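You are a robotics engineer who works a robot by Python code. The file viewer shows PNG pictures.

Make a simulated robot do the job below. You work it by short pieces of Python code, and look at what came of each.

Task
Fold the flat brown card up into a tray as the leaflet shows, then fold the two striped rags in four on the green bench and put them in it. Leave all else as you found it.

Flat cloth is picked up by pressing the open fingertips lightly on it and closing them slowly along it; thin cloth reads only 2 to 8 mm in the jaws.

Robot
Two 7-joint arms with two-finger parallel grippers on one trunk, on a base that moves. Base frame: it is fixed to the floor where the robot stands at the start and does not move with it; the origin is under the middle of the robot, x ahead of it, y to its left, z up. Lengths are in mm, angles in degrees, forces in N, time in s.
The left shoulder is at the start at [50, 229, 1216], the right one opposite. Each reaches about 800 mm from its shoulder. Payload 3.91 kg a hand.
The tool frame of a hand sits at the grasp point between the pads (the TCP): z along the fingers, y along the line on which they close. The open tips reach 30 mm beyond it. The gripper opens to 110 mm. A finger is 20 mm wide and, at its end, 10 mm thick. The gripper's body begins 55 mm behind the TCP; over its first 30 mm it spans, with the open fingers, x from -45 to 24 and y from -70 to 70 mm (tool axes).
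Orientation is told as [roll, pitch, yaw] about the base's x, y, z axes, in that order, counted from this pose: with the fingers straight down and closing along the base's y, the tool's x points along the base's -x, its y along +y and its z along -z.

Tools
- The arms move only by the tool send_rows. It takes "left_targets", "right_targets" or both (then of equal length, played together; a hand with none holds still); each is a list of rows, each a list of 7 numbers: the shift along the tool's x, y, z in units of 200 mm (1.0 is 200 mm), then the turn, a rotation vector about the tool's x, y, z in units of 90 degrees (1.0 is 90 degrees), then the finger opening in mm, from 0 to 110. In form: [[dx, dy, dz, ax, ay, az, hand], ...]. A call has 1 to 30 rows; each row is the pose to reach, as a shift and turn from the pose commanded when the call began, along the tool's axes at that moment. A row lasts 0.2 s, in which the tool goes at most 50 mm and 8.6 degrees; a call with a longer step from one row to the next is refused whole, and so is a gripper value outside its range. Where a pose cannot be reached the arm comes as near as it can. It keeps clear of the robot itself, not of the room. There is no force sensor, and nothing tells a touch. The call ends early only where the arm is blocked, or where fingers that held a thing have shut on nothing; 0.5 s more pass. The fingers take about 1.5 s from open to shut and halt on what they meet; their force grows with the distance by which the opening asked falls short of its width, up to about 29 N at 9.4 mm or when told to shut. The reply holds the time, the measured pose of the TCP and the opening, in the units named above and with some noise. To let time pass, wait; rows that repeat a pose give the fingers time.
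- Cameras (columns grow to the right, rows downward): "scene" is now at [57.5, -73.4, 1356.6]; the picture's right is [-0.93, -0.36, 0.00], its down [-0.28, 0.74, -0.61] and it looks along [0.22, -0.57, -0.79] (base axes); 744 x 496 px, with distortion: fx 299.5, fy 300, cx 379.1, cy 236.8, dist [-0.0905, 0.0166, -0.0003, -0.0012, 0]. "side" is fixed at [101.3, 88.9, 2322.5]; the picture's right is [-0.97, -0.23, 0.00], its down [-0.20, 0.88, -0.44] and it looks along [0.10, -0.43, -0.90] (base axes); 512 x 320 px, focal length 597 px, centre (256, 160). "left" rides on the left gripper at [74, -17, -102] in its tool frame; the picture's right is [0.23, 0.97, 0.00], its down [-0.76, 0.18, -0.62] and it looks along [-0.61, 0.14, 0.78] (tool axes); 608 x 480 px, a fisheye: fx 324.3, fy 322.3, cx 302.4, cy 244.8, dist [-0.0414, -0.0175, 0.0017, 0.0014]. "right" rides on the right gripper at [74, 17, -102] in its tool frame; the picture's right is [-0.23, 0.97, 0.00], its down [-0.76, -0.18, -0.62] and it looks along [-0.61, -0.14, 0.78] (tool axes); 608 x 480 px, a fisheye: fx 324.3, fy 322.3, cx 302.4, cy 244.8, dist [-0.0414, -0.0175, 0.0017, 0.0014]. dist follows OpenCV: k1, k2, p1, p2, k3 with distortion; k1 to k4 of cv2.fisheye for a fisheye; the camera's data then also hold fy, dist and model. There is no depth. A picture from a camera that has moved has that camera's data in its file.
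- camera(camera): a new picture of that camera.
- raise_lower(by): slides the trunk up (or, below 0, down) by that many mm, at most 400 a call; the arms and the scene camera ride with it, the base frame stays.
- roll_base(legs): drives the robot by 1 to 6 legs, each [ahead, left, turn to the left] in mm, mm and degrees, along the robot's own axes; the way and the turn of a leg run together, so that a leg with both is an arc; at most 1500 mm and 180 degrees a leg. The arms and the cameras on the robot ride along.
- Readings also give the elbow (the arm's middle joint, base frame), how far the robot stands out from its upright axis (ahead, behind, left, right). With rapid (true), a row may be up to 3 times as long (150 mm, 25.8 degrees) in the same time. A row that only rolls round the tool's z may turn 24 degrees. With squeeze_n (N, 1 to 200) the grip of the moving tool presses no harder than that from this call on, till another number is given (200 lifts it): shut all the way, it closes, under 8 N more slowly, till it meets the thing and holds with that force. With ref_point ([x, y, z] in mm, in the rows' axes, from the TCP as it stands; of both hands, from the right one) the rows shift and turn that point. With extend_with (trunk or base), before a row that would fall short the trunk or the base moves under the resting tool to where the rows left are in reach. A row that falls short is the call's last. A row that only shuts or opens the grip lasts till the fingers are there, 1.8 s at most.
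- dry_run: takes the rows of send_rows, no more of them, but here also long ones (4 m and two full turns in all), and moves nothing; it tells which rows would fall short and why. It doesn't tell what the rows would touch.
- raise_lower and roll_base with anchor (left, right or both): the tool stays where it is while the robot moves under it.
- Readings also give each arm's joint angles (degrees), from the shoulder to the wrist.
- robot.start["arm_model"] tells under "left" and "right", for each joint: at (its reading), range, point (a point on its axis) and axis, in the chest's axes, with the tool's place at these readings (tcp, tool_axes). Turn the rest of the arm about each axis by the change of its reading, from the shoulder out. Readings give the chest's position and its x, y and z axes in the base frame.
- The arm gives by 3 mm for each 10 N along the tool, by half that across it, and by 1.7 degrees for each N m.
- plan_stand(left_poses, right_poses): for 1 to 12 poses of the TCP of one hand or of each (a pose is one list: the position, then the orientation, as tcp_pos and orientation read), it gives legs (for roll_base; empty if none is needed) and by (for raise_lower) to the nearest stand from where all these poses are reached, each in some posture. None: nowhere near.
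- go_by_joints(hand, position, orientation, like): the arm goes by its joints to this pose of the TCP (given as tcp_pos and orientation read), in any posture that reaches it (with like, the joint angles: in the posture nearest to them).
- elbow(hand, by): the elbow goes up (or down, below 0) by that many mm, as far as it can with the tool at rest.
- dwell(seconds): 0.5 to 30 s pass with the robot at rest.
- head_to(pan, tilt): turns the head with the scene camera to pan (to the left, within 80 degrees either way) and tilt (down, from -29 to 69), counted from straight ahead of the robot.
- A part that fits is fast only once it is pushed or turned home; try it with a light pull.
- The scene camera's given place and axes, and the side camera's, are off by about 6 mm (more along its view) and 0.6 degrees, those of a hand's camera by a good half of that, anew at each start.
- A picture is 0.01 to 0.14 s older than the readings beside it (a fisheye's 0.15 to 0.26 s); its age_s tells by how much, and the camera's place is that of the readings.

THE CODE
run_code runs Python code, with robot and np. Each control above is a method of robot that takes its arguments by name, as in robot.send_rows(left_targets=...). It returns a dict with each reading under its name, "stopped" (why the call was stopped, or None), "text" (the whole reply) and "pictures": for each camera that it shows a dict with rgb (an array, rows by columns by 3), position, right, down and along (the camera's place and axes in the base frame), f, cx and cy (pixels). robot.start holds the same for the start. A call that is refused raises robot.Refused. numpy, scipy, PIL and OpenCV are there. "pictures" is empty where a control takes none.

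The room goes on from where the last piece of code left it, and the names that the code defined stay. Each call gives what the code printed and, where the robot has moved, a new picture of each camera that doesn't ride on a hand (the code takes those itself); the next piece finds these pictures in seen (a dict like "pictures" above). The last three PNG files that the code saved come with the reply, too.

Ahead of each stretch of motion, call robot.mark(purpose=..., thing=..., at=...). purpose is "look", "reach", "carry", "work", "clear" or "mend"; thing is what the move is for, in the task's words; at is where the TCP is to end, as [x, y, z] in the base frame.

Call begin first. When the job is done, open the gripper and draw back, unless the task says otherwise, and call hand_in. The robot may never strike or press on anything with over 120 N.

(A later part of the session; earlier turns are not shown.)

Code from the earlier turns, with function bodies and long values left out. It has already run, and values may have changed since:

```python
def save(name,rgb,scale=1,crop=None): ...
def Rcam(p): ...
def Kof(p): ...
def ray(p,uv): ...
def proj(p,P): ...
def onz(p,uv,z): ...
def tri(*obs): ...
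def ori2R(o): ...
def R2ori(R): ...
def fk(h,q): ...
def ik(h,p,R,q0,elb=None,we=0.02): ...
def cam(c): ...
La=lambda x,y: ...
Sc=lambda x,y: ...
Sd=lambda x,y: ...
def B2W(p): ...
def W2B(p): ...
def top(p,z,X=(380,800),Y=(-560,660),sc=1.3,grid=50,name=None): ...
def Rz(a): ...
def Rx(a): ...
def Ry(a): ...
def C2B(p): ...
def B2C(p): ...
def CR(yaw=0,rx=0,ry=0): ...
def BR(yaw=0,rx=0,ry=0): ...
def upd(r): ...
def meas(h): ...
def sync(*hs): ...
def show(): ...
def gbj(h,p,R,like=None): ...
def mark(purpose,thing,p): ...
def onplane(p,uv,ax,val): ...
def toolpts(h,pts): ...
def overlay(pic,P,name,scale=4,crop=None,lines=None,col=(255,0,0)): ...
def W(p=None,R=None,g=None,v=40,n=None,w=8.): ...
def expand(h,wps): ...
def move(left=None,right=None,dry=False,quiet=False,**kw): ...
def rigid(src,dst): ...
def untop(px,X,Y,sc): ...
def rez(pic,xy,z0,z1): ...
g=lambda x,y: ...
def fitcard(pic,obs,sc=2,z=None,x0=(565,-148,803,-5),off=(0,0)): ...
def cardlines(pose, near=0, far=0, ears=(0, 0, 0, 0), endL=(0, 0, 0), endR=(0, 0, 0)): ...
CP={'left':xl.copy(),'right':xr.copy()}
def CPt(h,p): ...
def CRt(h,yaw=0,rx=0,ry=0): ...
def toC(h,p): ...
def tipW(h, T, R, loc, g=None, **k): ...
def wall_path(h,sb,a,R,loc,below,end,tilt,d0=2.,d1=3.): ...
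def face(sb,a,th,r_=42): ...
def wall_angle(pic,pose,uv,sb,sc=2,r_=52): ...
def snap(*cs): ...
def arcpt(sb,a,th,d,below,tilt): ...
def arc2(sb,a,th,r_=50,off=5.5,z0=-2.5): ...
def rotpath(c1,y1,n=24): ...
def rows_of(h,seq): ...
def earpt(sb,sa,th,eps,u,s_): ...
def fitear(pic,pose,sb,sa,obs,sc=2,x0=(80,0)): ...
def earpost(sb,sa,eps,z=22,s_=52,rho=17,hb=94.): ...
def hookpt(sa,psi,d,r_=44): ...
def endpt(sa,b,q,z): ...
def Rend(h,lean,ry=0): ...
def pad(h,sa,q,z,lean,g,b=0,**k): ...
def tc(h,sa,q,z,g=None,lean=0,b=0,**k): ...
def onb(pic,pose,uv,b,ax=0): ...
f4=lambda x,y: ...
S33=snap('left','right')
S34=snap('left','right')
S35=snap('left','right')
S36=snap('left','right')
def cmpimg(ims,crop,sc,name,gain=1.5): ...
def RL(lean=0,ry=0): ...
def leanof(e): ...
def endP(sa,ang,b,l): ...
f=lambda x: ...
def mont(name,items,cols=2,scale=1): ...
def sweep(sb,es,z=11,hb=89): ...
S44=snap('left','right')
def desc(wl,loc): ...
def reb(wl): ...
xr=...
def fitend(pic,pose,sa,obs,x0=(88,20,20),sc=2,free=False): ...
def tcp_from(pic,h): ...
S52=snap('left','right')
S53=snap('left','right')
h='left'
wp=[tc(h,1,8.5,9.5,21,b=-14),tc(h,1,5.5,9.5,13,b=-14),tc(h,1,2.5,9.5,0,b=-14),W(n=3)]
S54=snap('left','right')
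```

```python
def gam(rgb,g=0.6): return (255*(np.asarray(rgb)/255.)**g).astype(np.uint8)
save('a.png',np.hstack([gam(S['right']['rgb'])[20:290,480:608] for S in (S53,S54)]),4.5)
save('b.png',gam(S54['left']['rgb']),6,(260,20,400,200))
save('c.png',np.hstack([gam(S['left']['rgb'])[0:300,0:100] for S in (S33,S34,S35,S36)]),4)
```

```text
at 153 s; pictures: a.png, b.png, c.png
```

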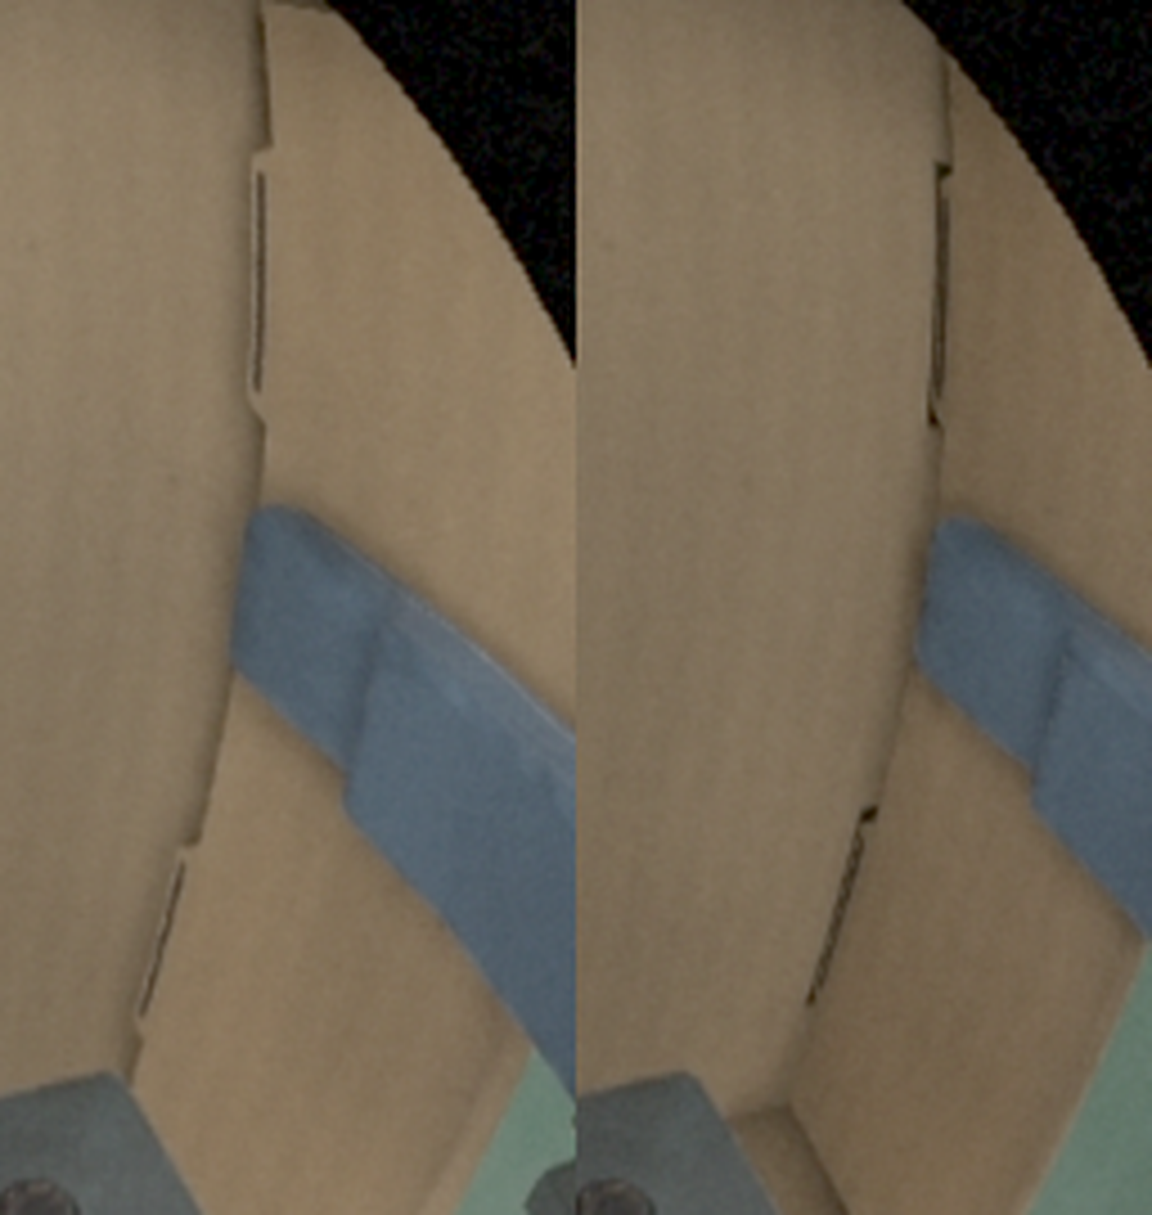

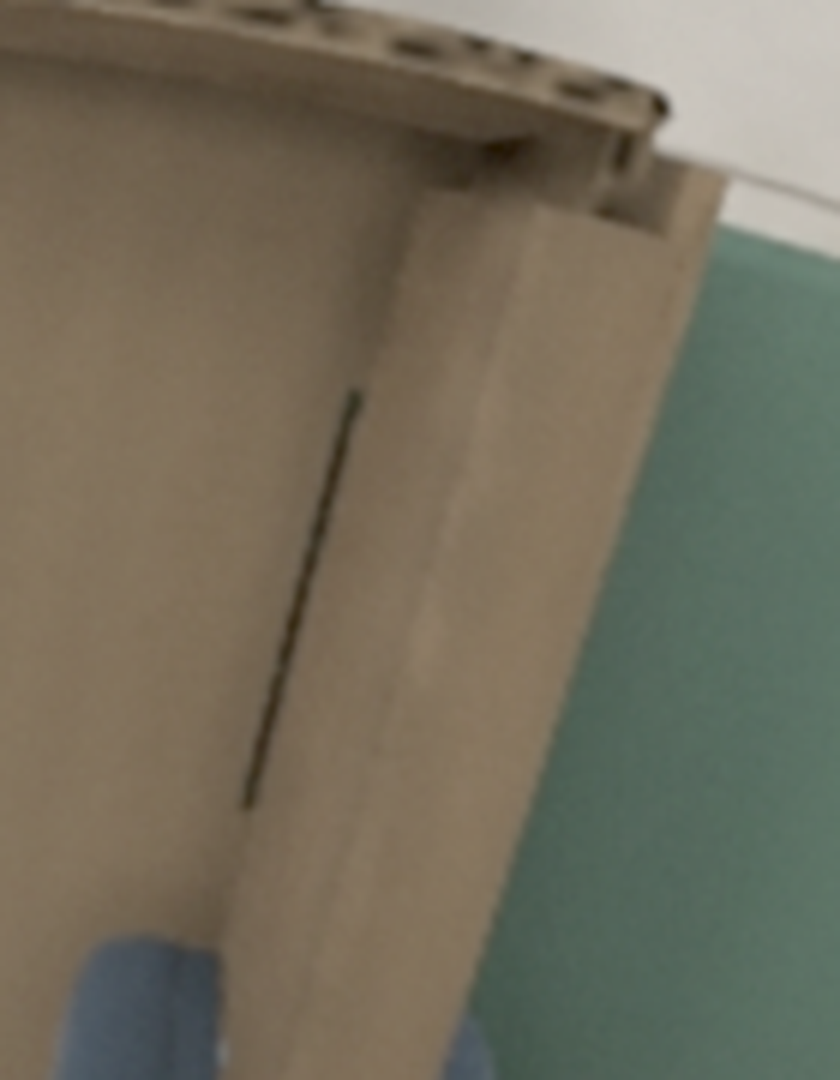

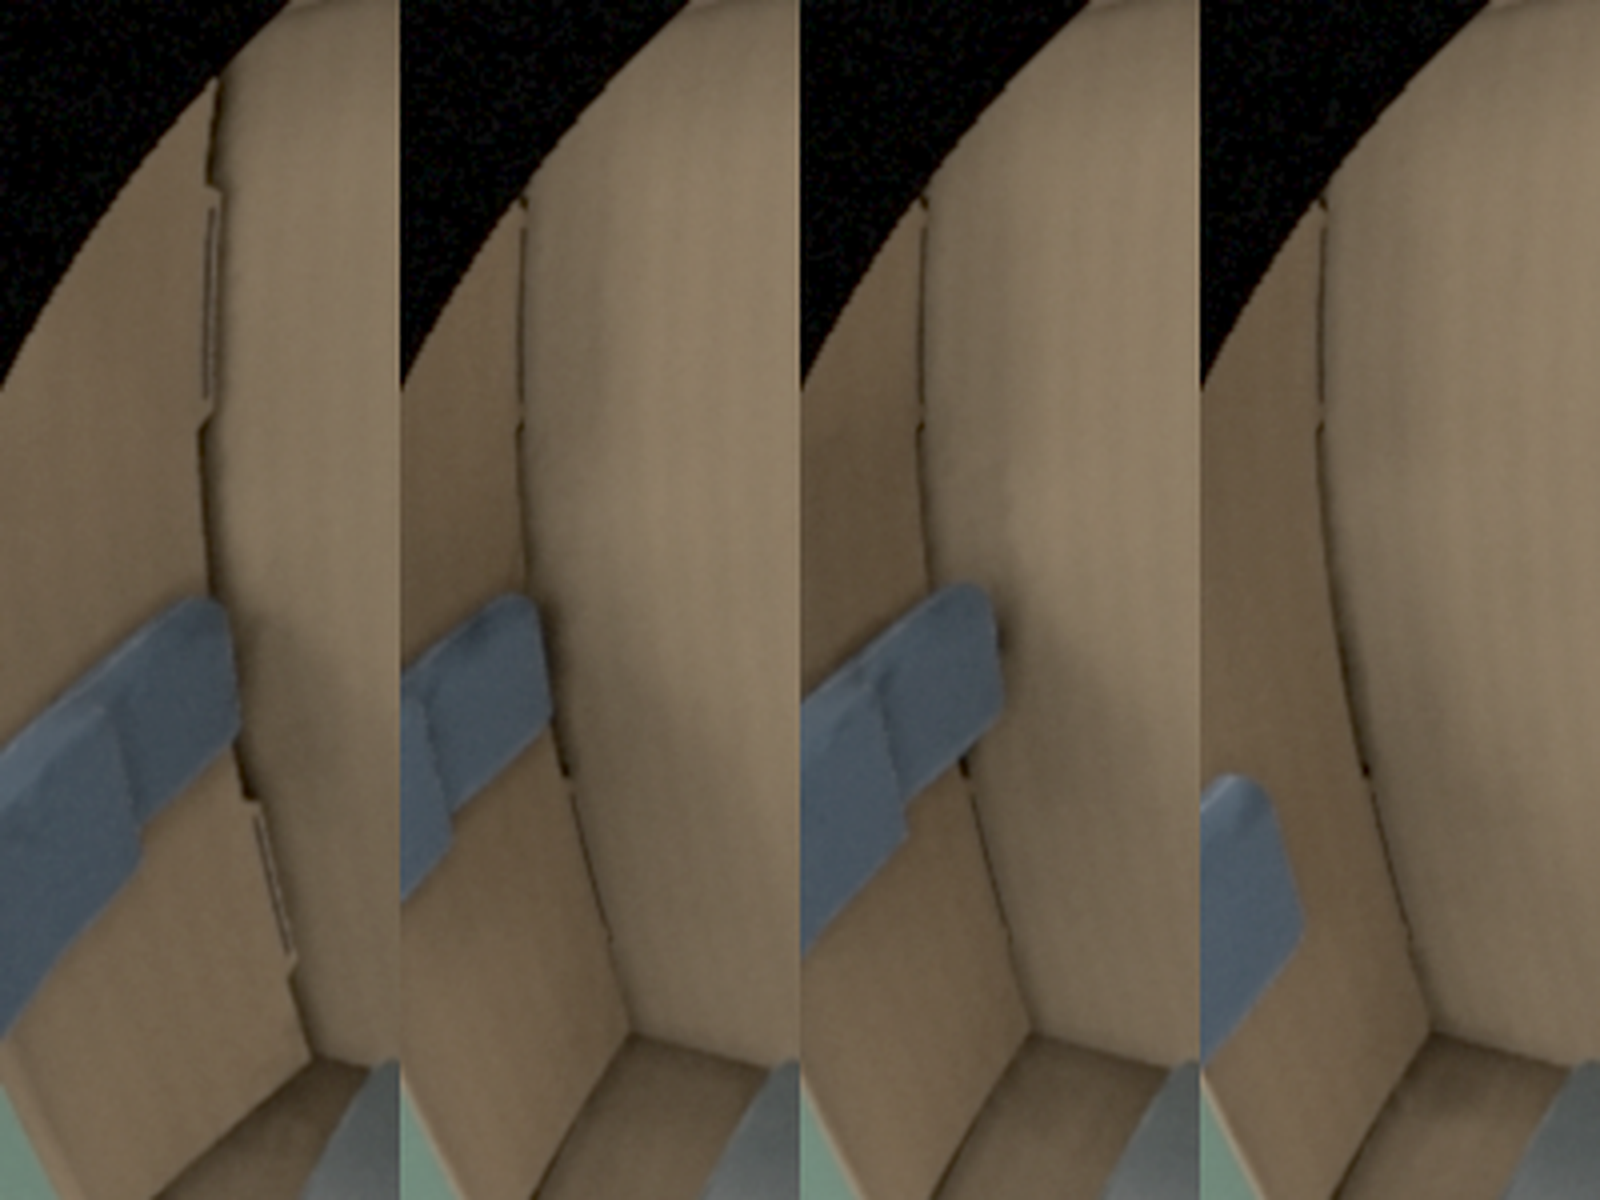

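```python
h='left'
wp=[tc(h,1,2.5,0,0,b=-14,v=4),W(n=1)]
mark('work','brown card: press the left inner wall down into its slots',wp[0]['p'])
move(left=wp)
S55=snap('left','right')
save('a.png',np.hstack([gam(S['right']['rgb'])[20:340,480:608] for S in (S54,S55)]),4)
save('b.png',np.hstack([gam(S['left']['rgb'])[20:200,260:400] for S in (S54,S55)]),5)
```

```text
l B [ 501.1 -133.7  848.9] err [ 1.2 -0.9 11.4] rot [ 0.1 -0.2  0. ] ori [ 0.1 -0.2 -2.3] g 9.1 elb [ 402.  136. 1123.] q [  74.   31. -100.  101.   73.  -75.   71.]
r B [ 509.5 -285.7  831.2] err [ 6.3  1.8 11.2] rot [-0.3 -1.  -0. ] ori [-0.3 -1.   1.2] g 65.8 elb [ 381. -557. 1036.] q [ 55.  21. -79.  92.  57. -89.  67.]
t 153.9 stopped None chest [  83.7 -235.4 1201.4]
at 154 s; pictures: scene, side, a.png, b.png
```

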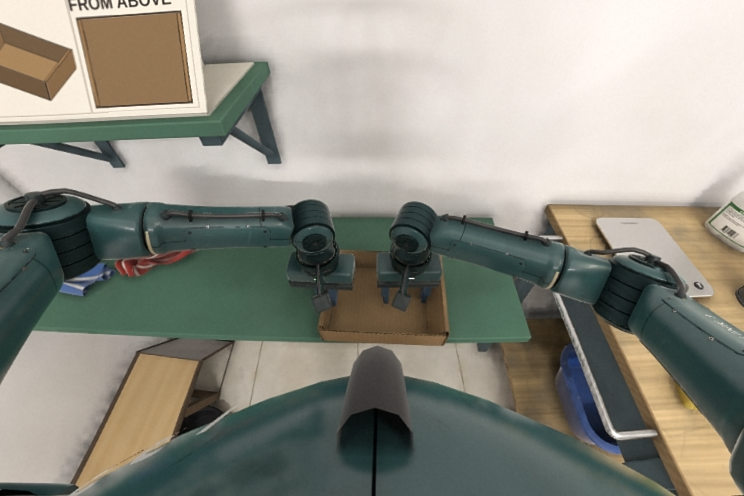

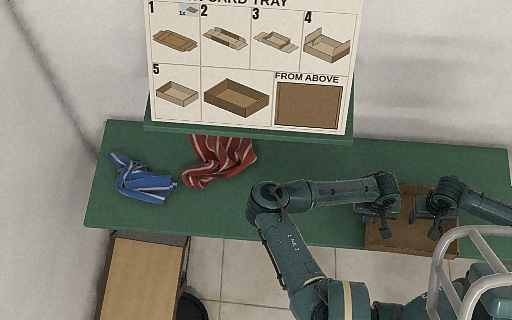

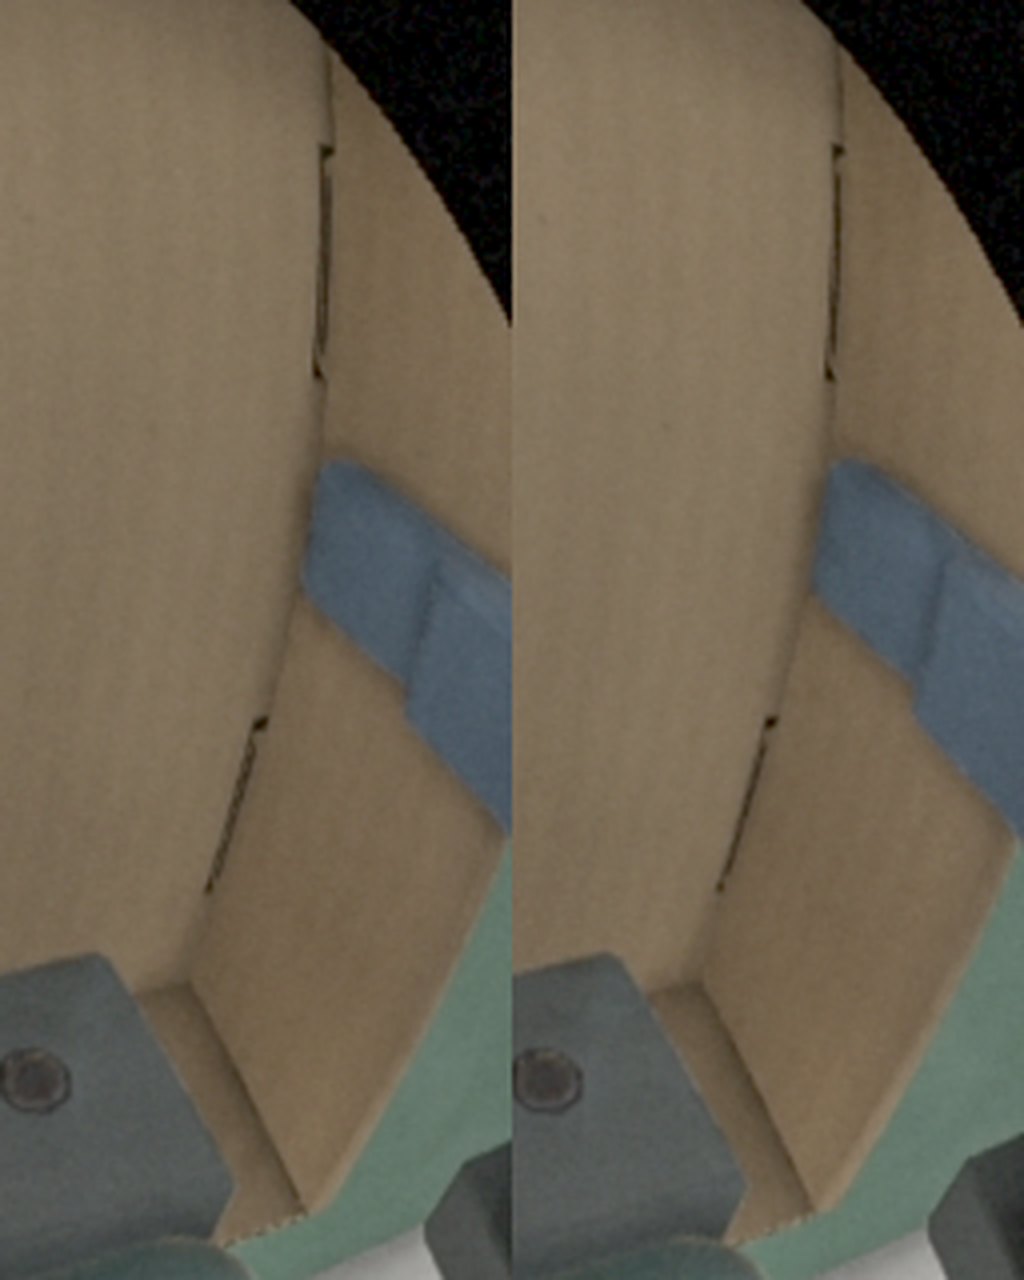

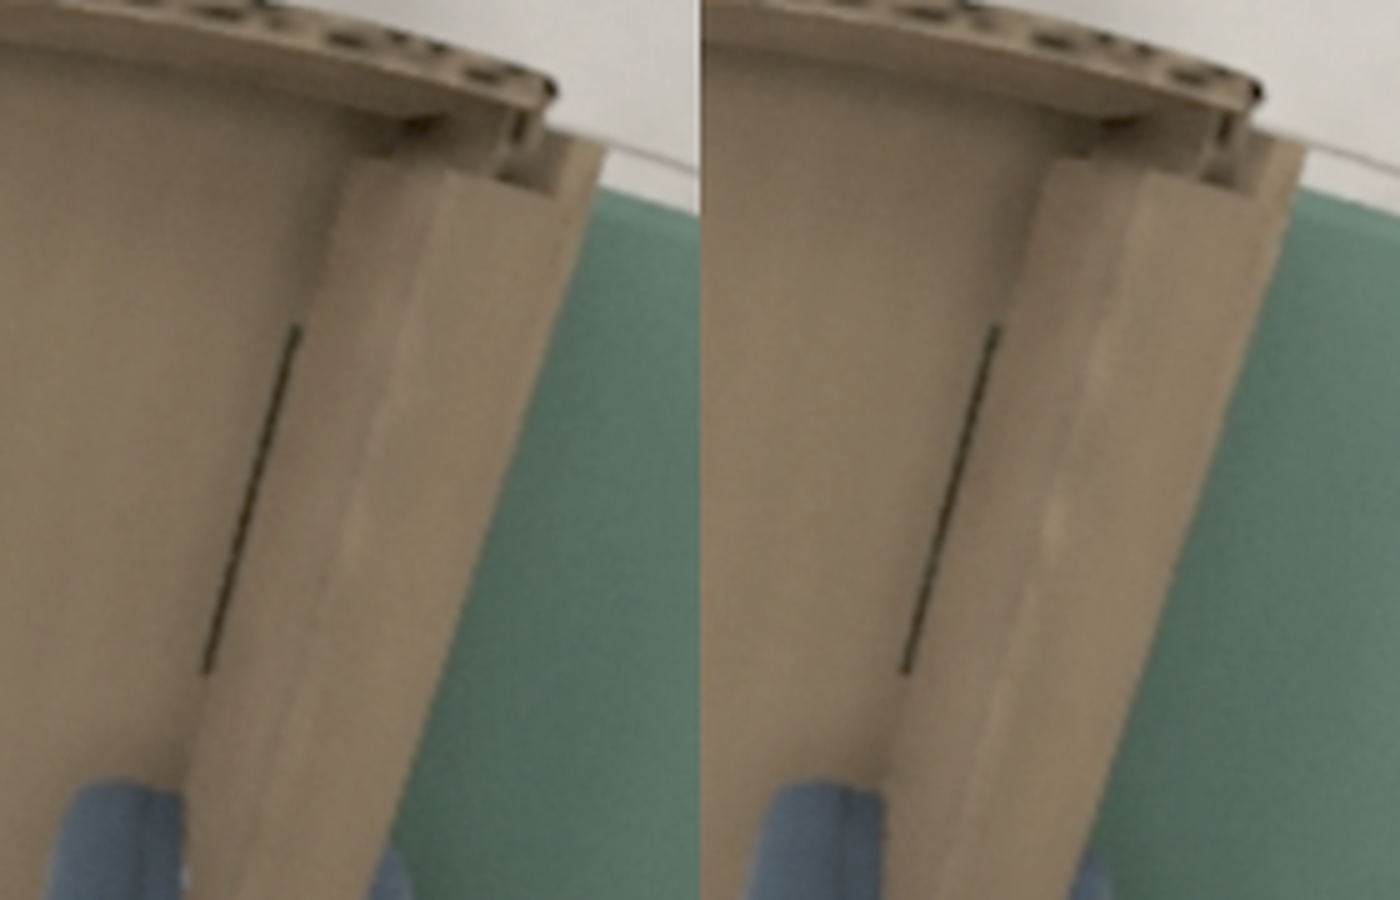

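```python
h='right'
def back(q,z,lean,g,b=4,**k): return tipW(h,endpt(-1,b,q,z),Rend(h,-lean),[0,-(g/2+10),30],g,**k)
wp=[back(24.5,0,0,66,b=5),back(25,7,1,54),back(25,8,4,38),back(24,8,8,22),back(22,8,12,8),back(19,8,15,0),back(5,8,16,0,v=5),W(n=1)]
move(right=wp,dry=True)
mark('mend','brown card: press the right inner wall back into its slots',wp[-2]['p'])
move(right=wp)
S56=snap('left','right')
save('a.png',S56['left']['rgb'],2); save('b.png',S56['right']['rgb'],2)
```

```text
10 rows; every row is in reach
l B [ 502.3 -139.7  848.6] err [ 2.4 -6.8 11.1] rot [-1.4 -0.3 -0.5] ori [-1.4 -0.4 -2.8] g 8.8 elb [ 401.  135. 1122.] q [  74.   31. -100.  101.   73.  -74.   71.]
r B [ 505.9 -320.4  835.7] err [-0.3  9.3  0.8] rot [ 1.7 -0.3  0.2] ori [-14.3  -0.2  -1.9] g 0.0 elb [ 393. -550. 1048.] q [  59.   19.  -83.   91.   56. -100.   72.]
t 156.3 stopped None chest [  84.8 -235.4 1200.7]
at 156 s; pictures: scene, side, a.png, b.png
```

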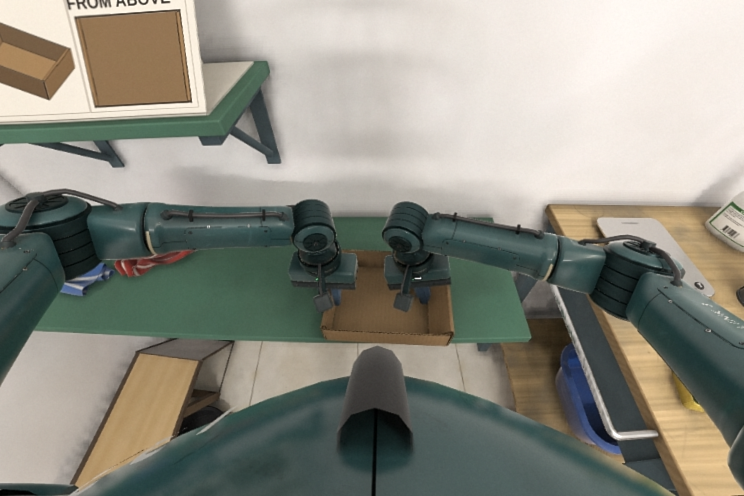

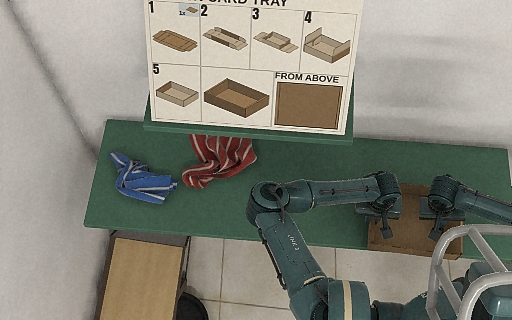

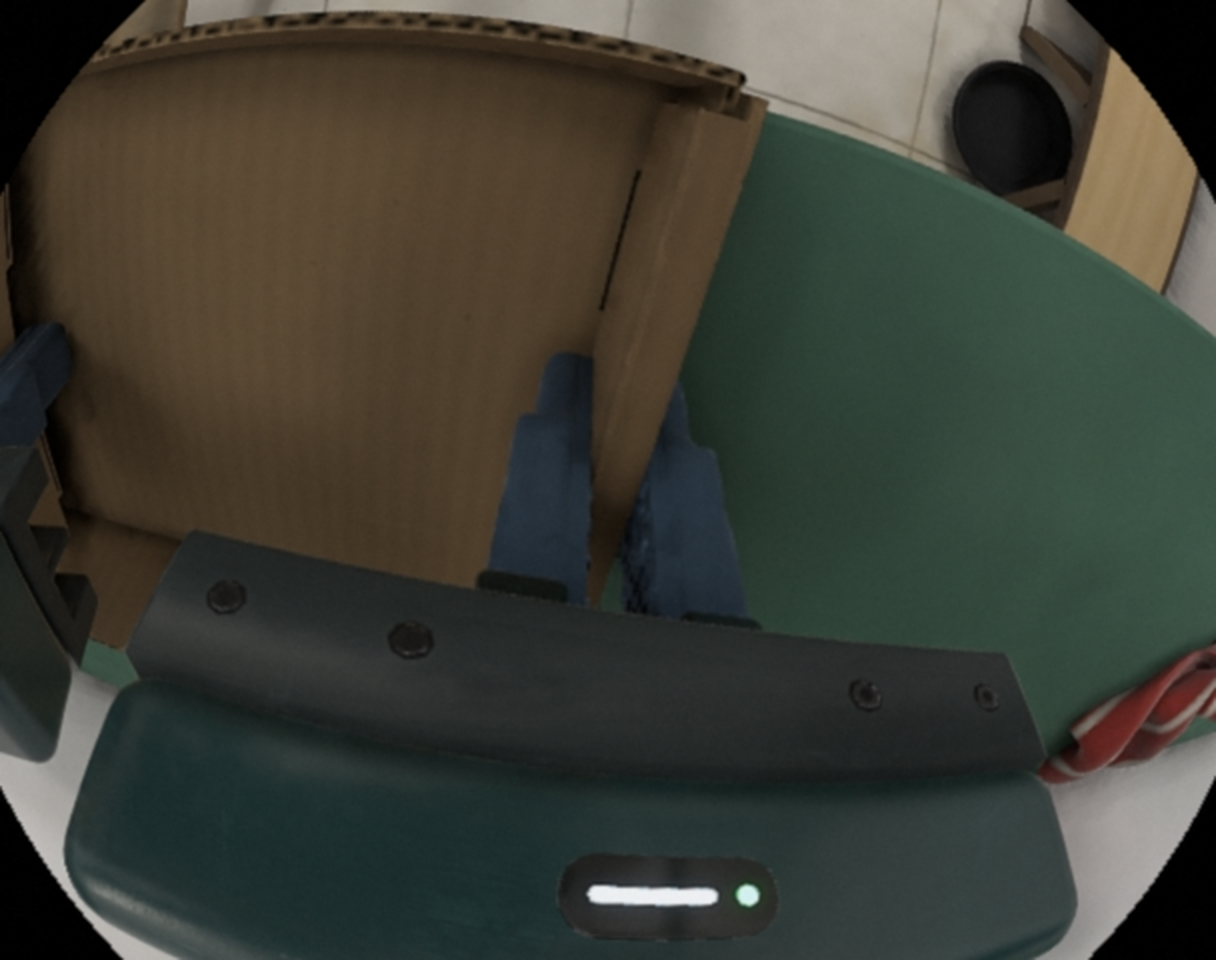

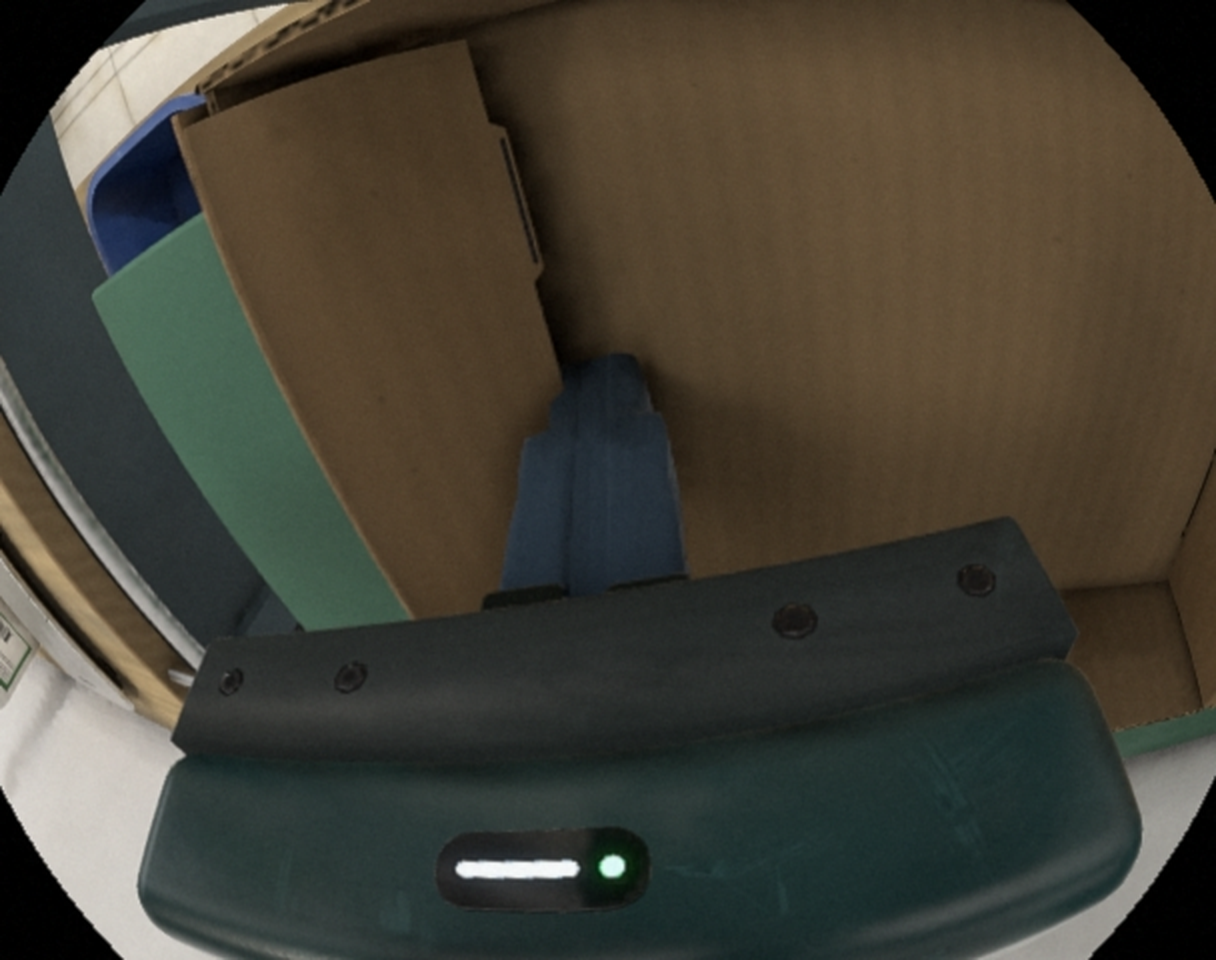

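```python
x2=fitcard(S56['right'],[((86.5,104),(1168,583)),((63.5,104),(1185,538)),((90,104,52),(1203,710)),((-90,-111,52),(198,92))],x0=(506,-249,795,-2.6),z=795.4); x2[2]=795.4
obs=[((-80,112.5),(465,41)),((-83,63),(188,128)),((-87,55),(175,115)),((-62,112.5),(490,124)),((-29,112.5),(535,281))]
e=fitend(S56['right'],x2,-1,obs,x0=(80,85,65))
overlay(S56['right'],None,'b.png',2,lines=cardlines(x2,87,87,(90,90,90,90),(90,90,90),e))
print([ (endP(-1,e,0,l)+[0,112,0]).round(1) for l in (55,63,112.5,115.5)])
p,R=meas('right'); print('finger back corner',((p+R@np.array([0,-10,30])-x2[:3]-[0,0,5.4])@Rz(x2[3])+[0,112,0]).round(1))
e0=fitend(S55['right'],xr,-1,[((-80,112.5),(309,88)),((-83,63),(75,182)),((-87,55),(61,170)),((-62,112.5),(328,163)),((-29,112.5),(376,303))],x0=(80,85,65))
print([ (endP(-1,e0,0,l)+[0,112,0]).round(1) for l in (55,63,112.5,115.5)])
```

```text
fit [ 503.5 -253.4 3719.1   -2. ] res [[-3.0, -3.4], [-0.7, -5.4], [-4.3, -1.1], [5.0, 1.1]]
end [85.3 62.6 79.4] res [-0.3  1.6  3.1  3.4  4.4  4.8 -0.1  2.2  0.9  1.3 -0.8]
[array([ 0. , -4.5, 54.8]), array([ 0. ,  2.3, 59.1]), array([ 0. , 35.9, 22.7]), array([ 0. , 37.9, 20.5])]
finger back corner [ 4.8 28.   8.3]
end [85.6 71.4 83.4] res [-0.3  0.9  1.3 -1.6 -0.4  1.2  1.2  2.7  0.3  4.  -0.6]
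[array([ 0. , -4.2, 54.8]), array([ 0. ,  3.2, 58. ]), array([ 0. , 27.6, 14.9]), array([ 0. , 29.1, 12.3])]
at 156 s; pictures: b.png
```

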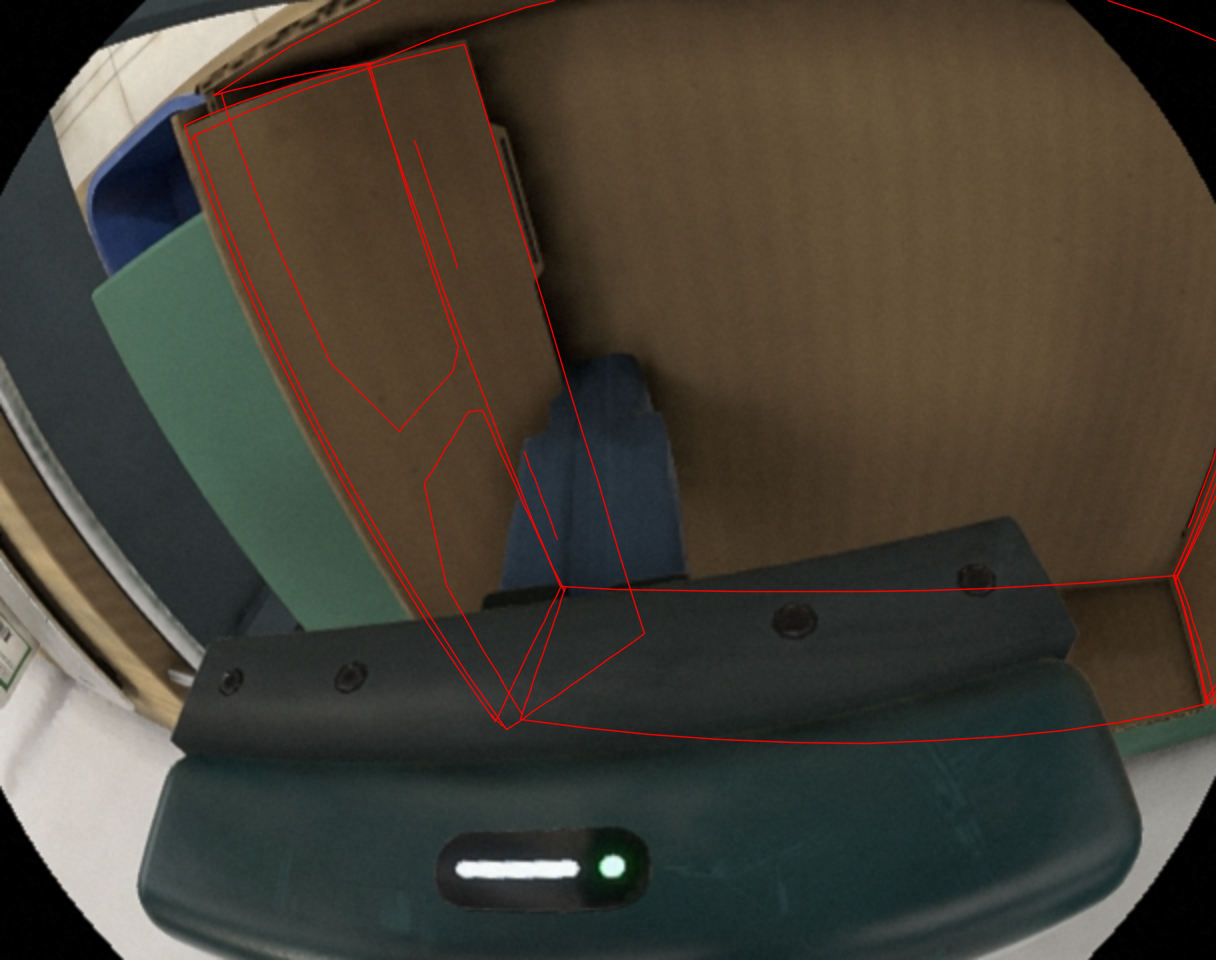

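```python
def tooluv(pic,h,uv,x=10):
    p,R=tcp_from(pic,h); o=R.T@(W2B(pic['position'])-p); d=R.T@W2B(ray(pic,np.array(uv)/2-.25)); return (o+d*(x-o[0])/d[0]).round(1)
for uv in [(580,359),(567,380),(561,417),(545,421),(532,500),(524,577),(650,370),(659,385),(663,436),(688,446),(711,612)]: print(uv,tooluv(S44['left'],'left',uv))
print()
for uv in [(565,372),(553,400),(548,433),(525,438),(503,590),(562,388)]: print(uv,tooluv(S56['right'],'right',uv))
save('b.png',gam(S56['right']['rgb']),7,(210,110,370,310))
save('a.png',np.hstack([gam(S['left']['rgb'])[60:340,0:100] for S in (S55,S56)]),4.5)
save('c.png',gam(seen['scene']['rgb']),8,(370,240,470,360))
```

```text
(580, 359) [10.  -7.8 24.9]
(567, 380) [ 10.  -10.2  14.2]
(561, 417) [ 10.  -10.5  -0.3]
(545, 421) [ 10.  -13.4  -2.7]
(532, 500) [ 10.  -13.6 -25.5]
(524, 577) [ 10.  -13.3 -41.8]
(650, 370) [10.   8.1 26.6]
(659, 385) [10.   9.8 20.4]
(663, 436) [10.   9.1  0.1]
(688, 446) [10.  14.  -1.6]
(711, 612) [ 10.   13.3 -43. ]

(565, 372) [10.  -7.  25.2]
(553, 400) [10.  -9.  13.6]
(548, 433) [10.  -9.1  1.2]
(525, 438) [ 10.  -13.8   1.1]
(503, 590) [ 10.  -13.3 -38.7]
(562, 388) [10.  -7.3 18. ]
at 156 s; pictures: b.png, a.png, c.png
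```

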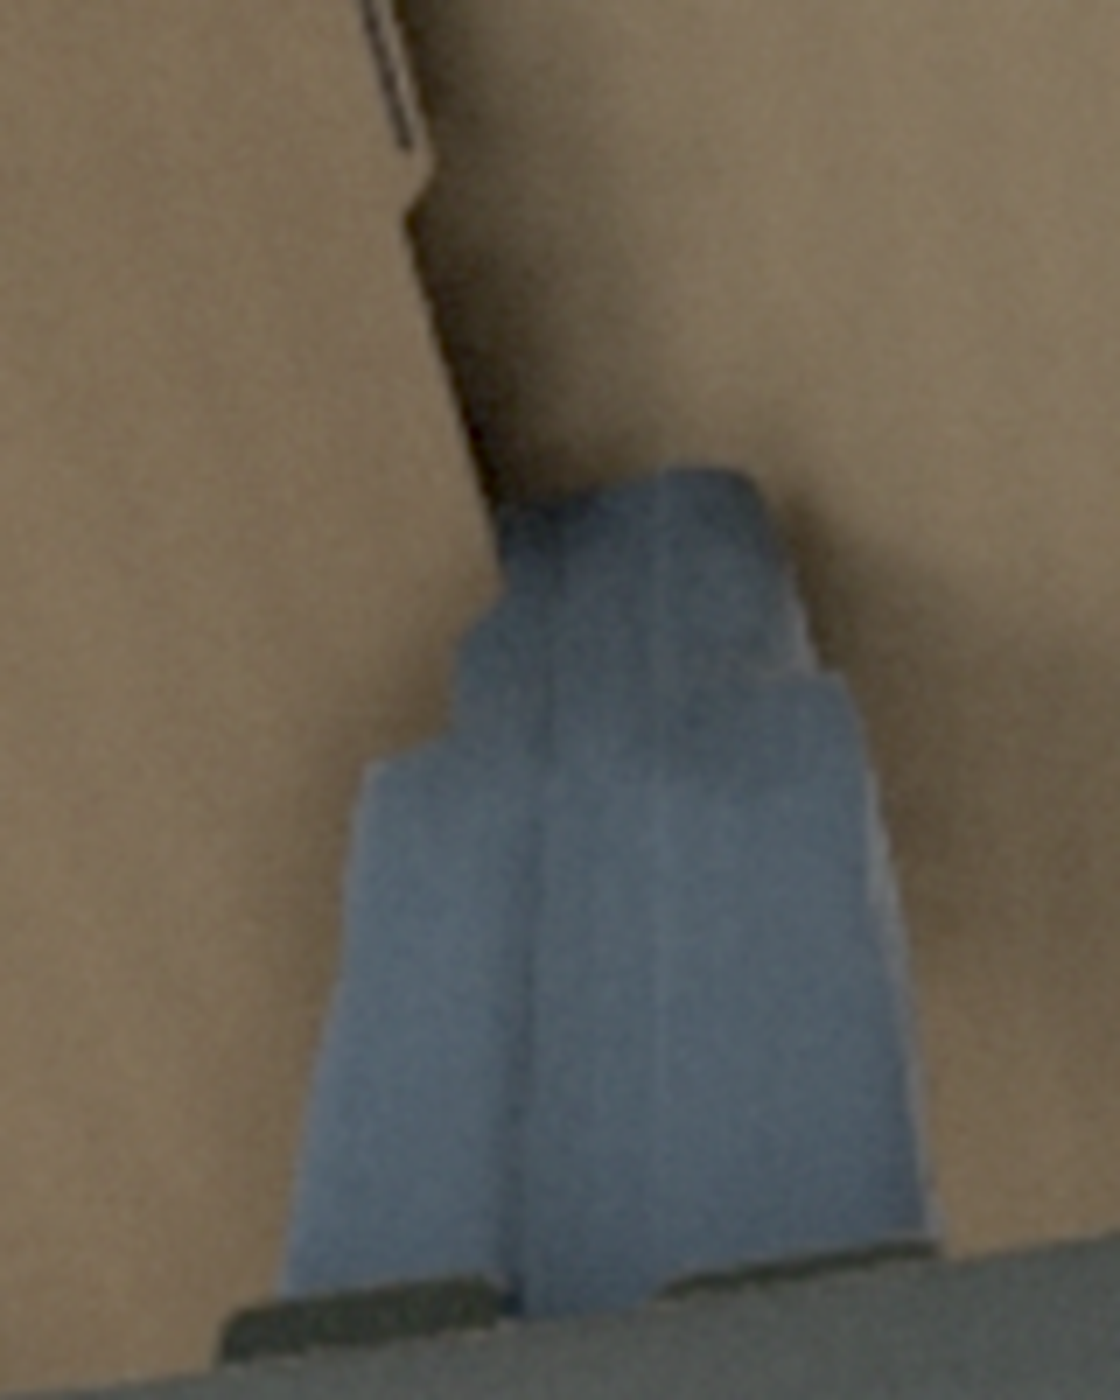

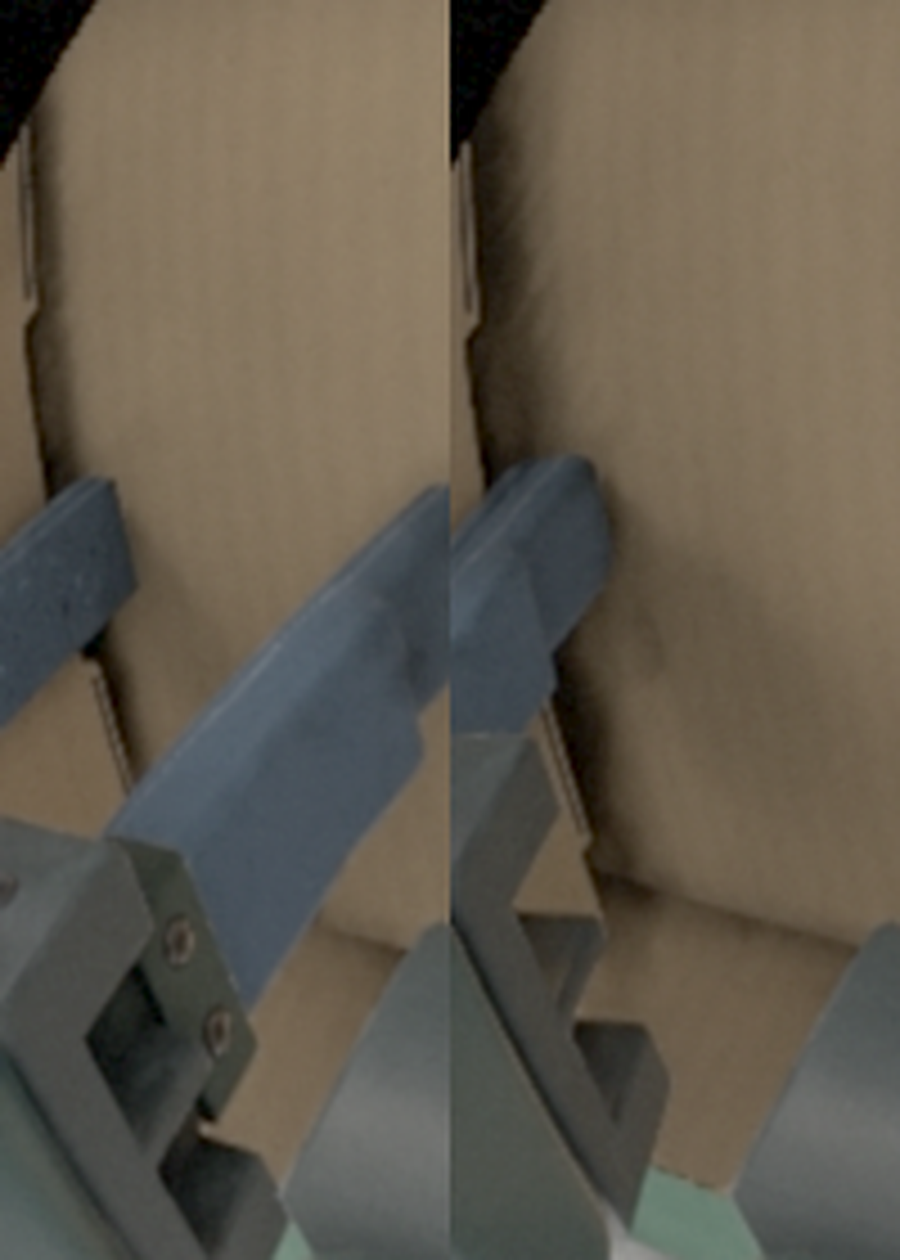

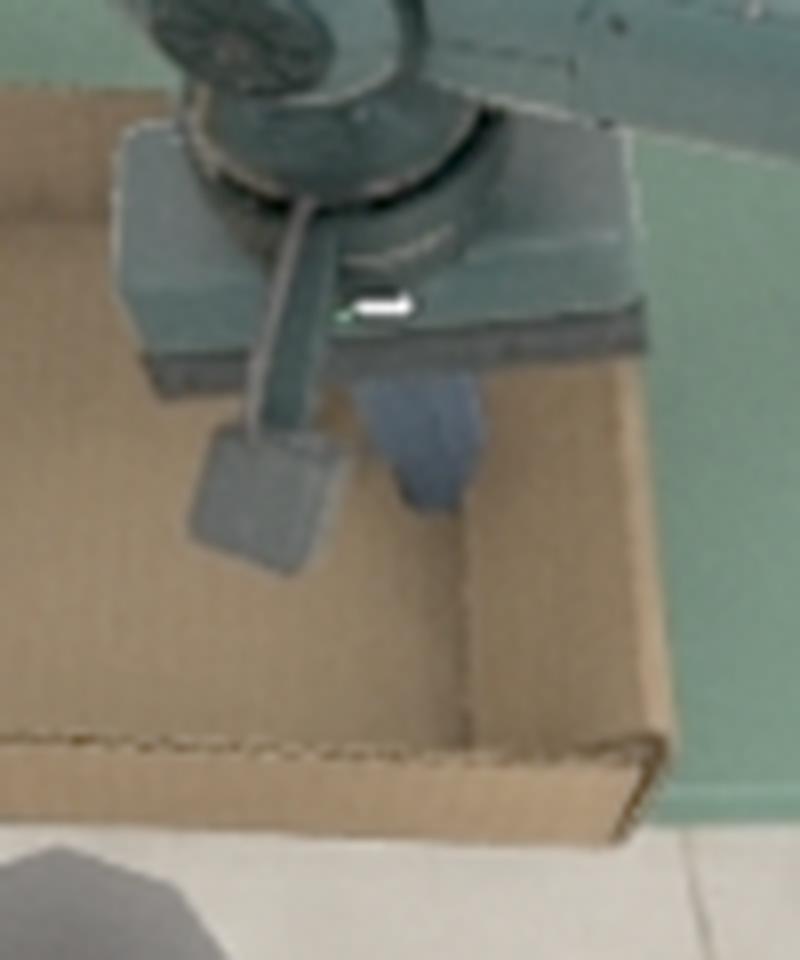

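```python
h='right'
p,R=meas(h); LC=np.array([0,-10,15.]); c0=p+R@LC
print(toC(h,c0)+[0,112,0])
def rc(dy,dz,lean,**k):
    R=Rend(h,lean); return W(c0+np.array([0,dy,dz])-R@LC,R,0,**k)
wp=[rc(-4,0,-12),rc(-3,0,-4),rc(-3,0,4),rc(-3,0,11),rc(-3.5,0,18),rc(-7,-1,17),rc(-11,-1.5,14),W(n=1)]
move(right=wp,dry=True)
move(right=wp)
S57=snap('left','right','scene')
save('a.png',S57['left']['rgb'],2); save('b.png',S57['right']['rgb'],2); save('c.png',gam(S57['scene']['rgb']),8,(370,240,470,360))
```

```text
[ 3.5 18.7 22.8]
8 rows; every row is in reach
l B [ 502.3 -139.6  848.5] err [ 2.4 -6.7 11. ] rot [-1.2 -0.3 -0.3] ori [-1.2 -0.4 -2.6] g 8.8 elb [ 401.  135. 1122.] q [  74.   31. -100.  101.   73.  -74.   71.]
r B [ 506.5 -337.5  838.4] err [ 0.9  1.2 -0.7] rot [ 0.1  0.1 -0.1] ori [14.1  0.1 -2.2] g 0.0 elb [ 340. -634. 1039.] q [ 50.  36. -72. 101.  65. -76.  61.]
t 158.3 stopped None chest [  85.  -236.2 1200.6]
at 158 s; pictures: scene, side, a.png, b.png, c.png
```

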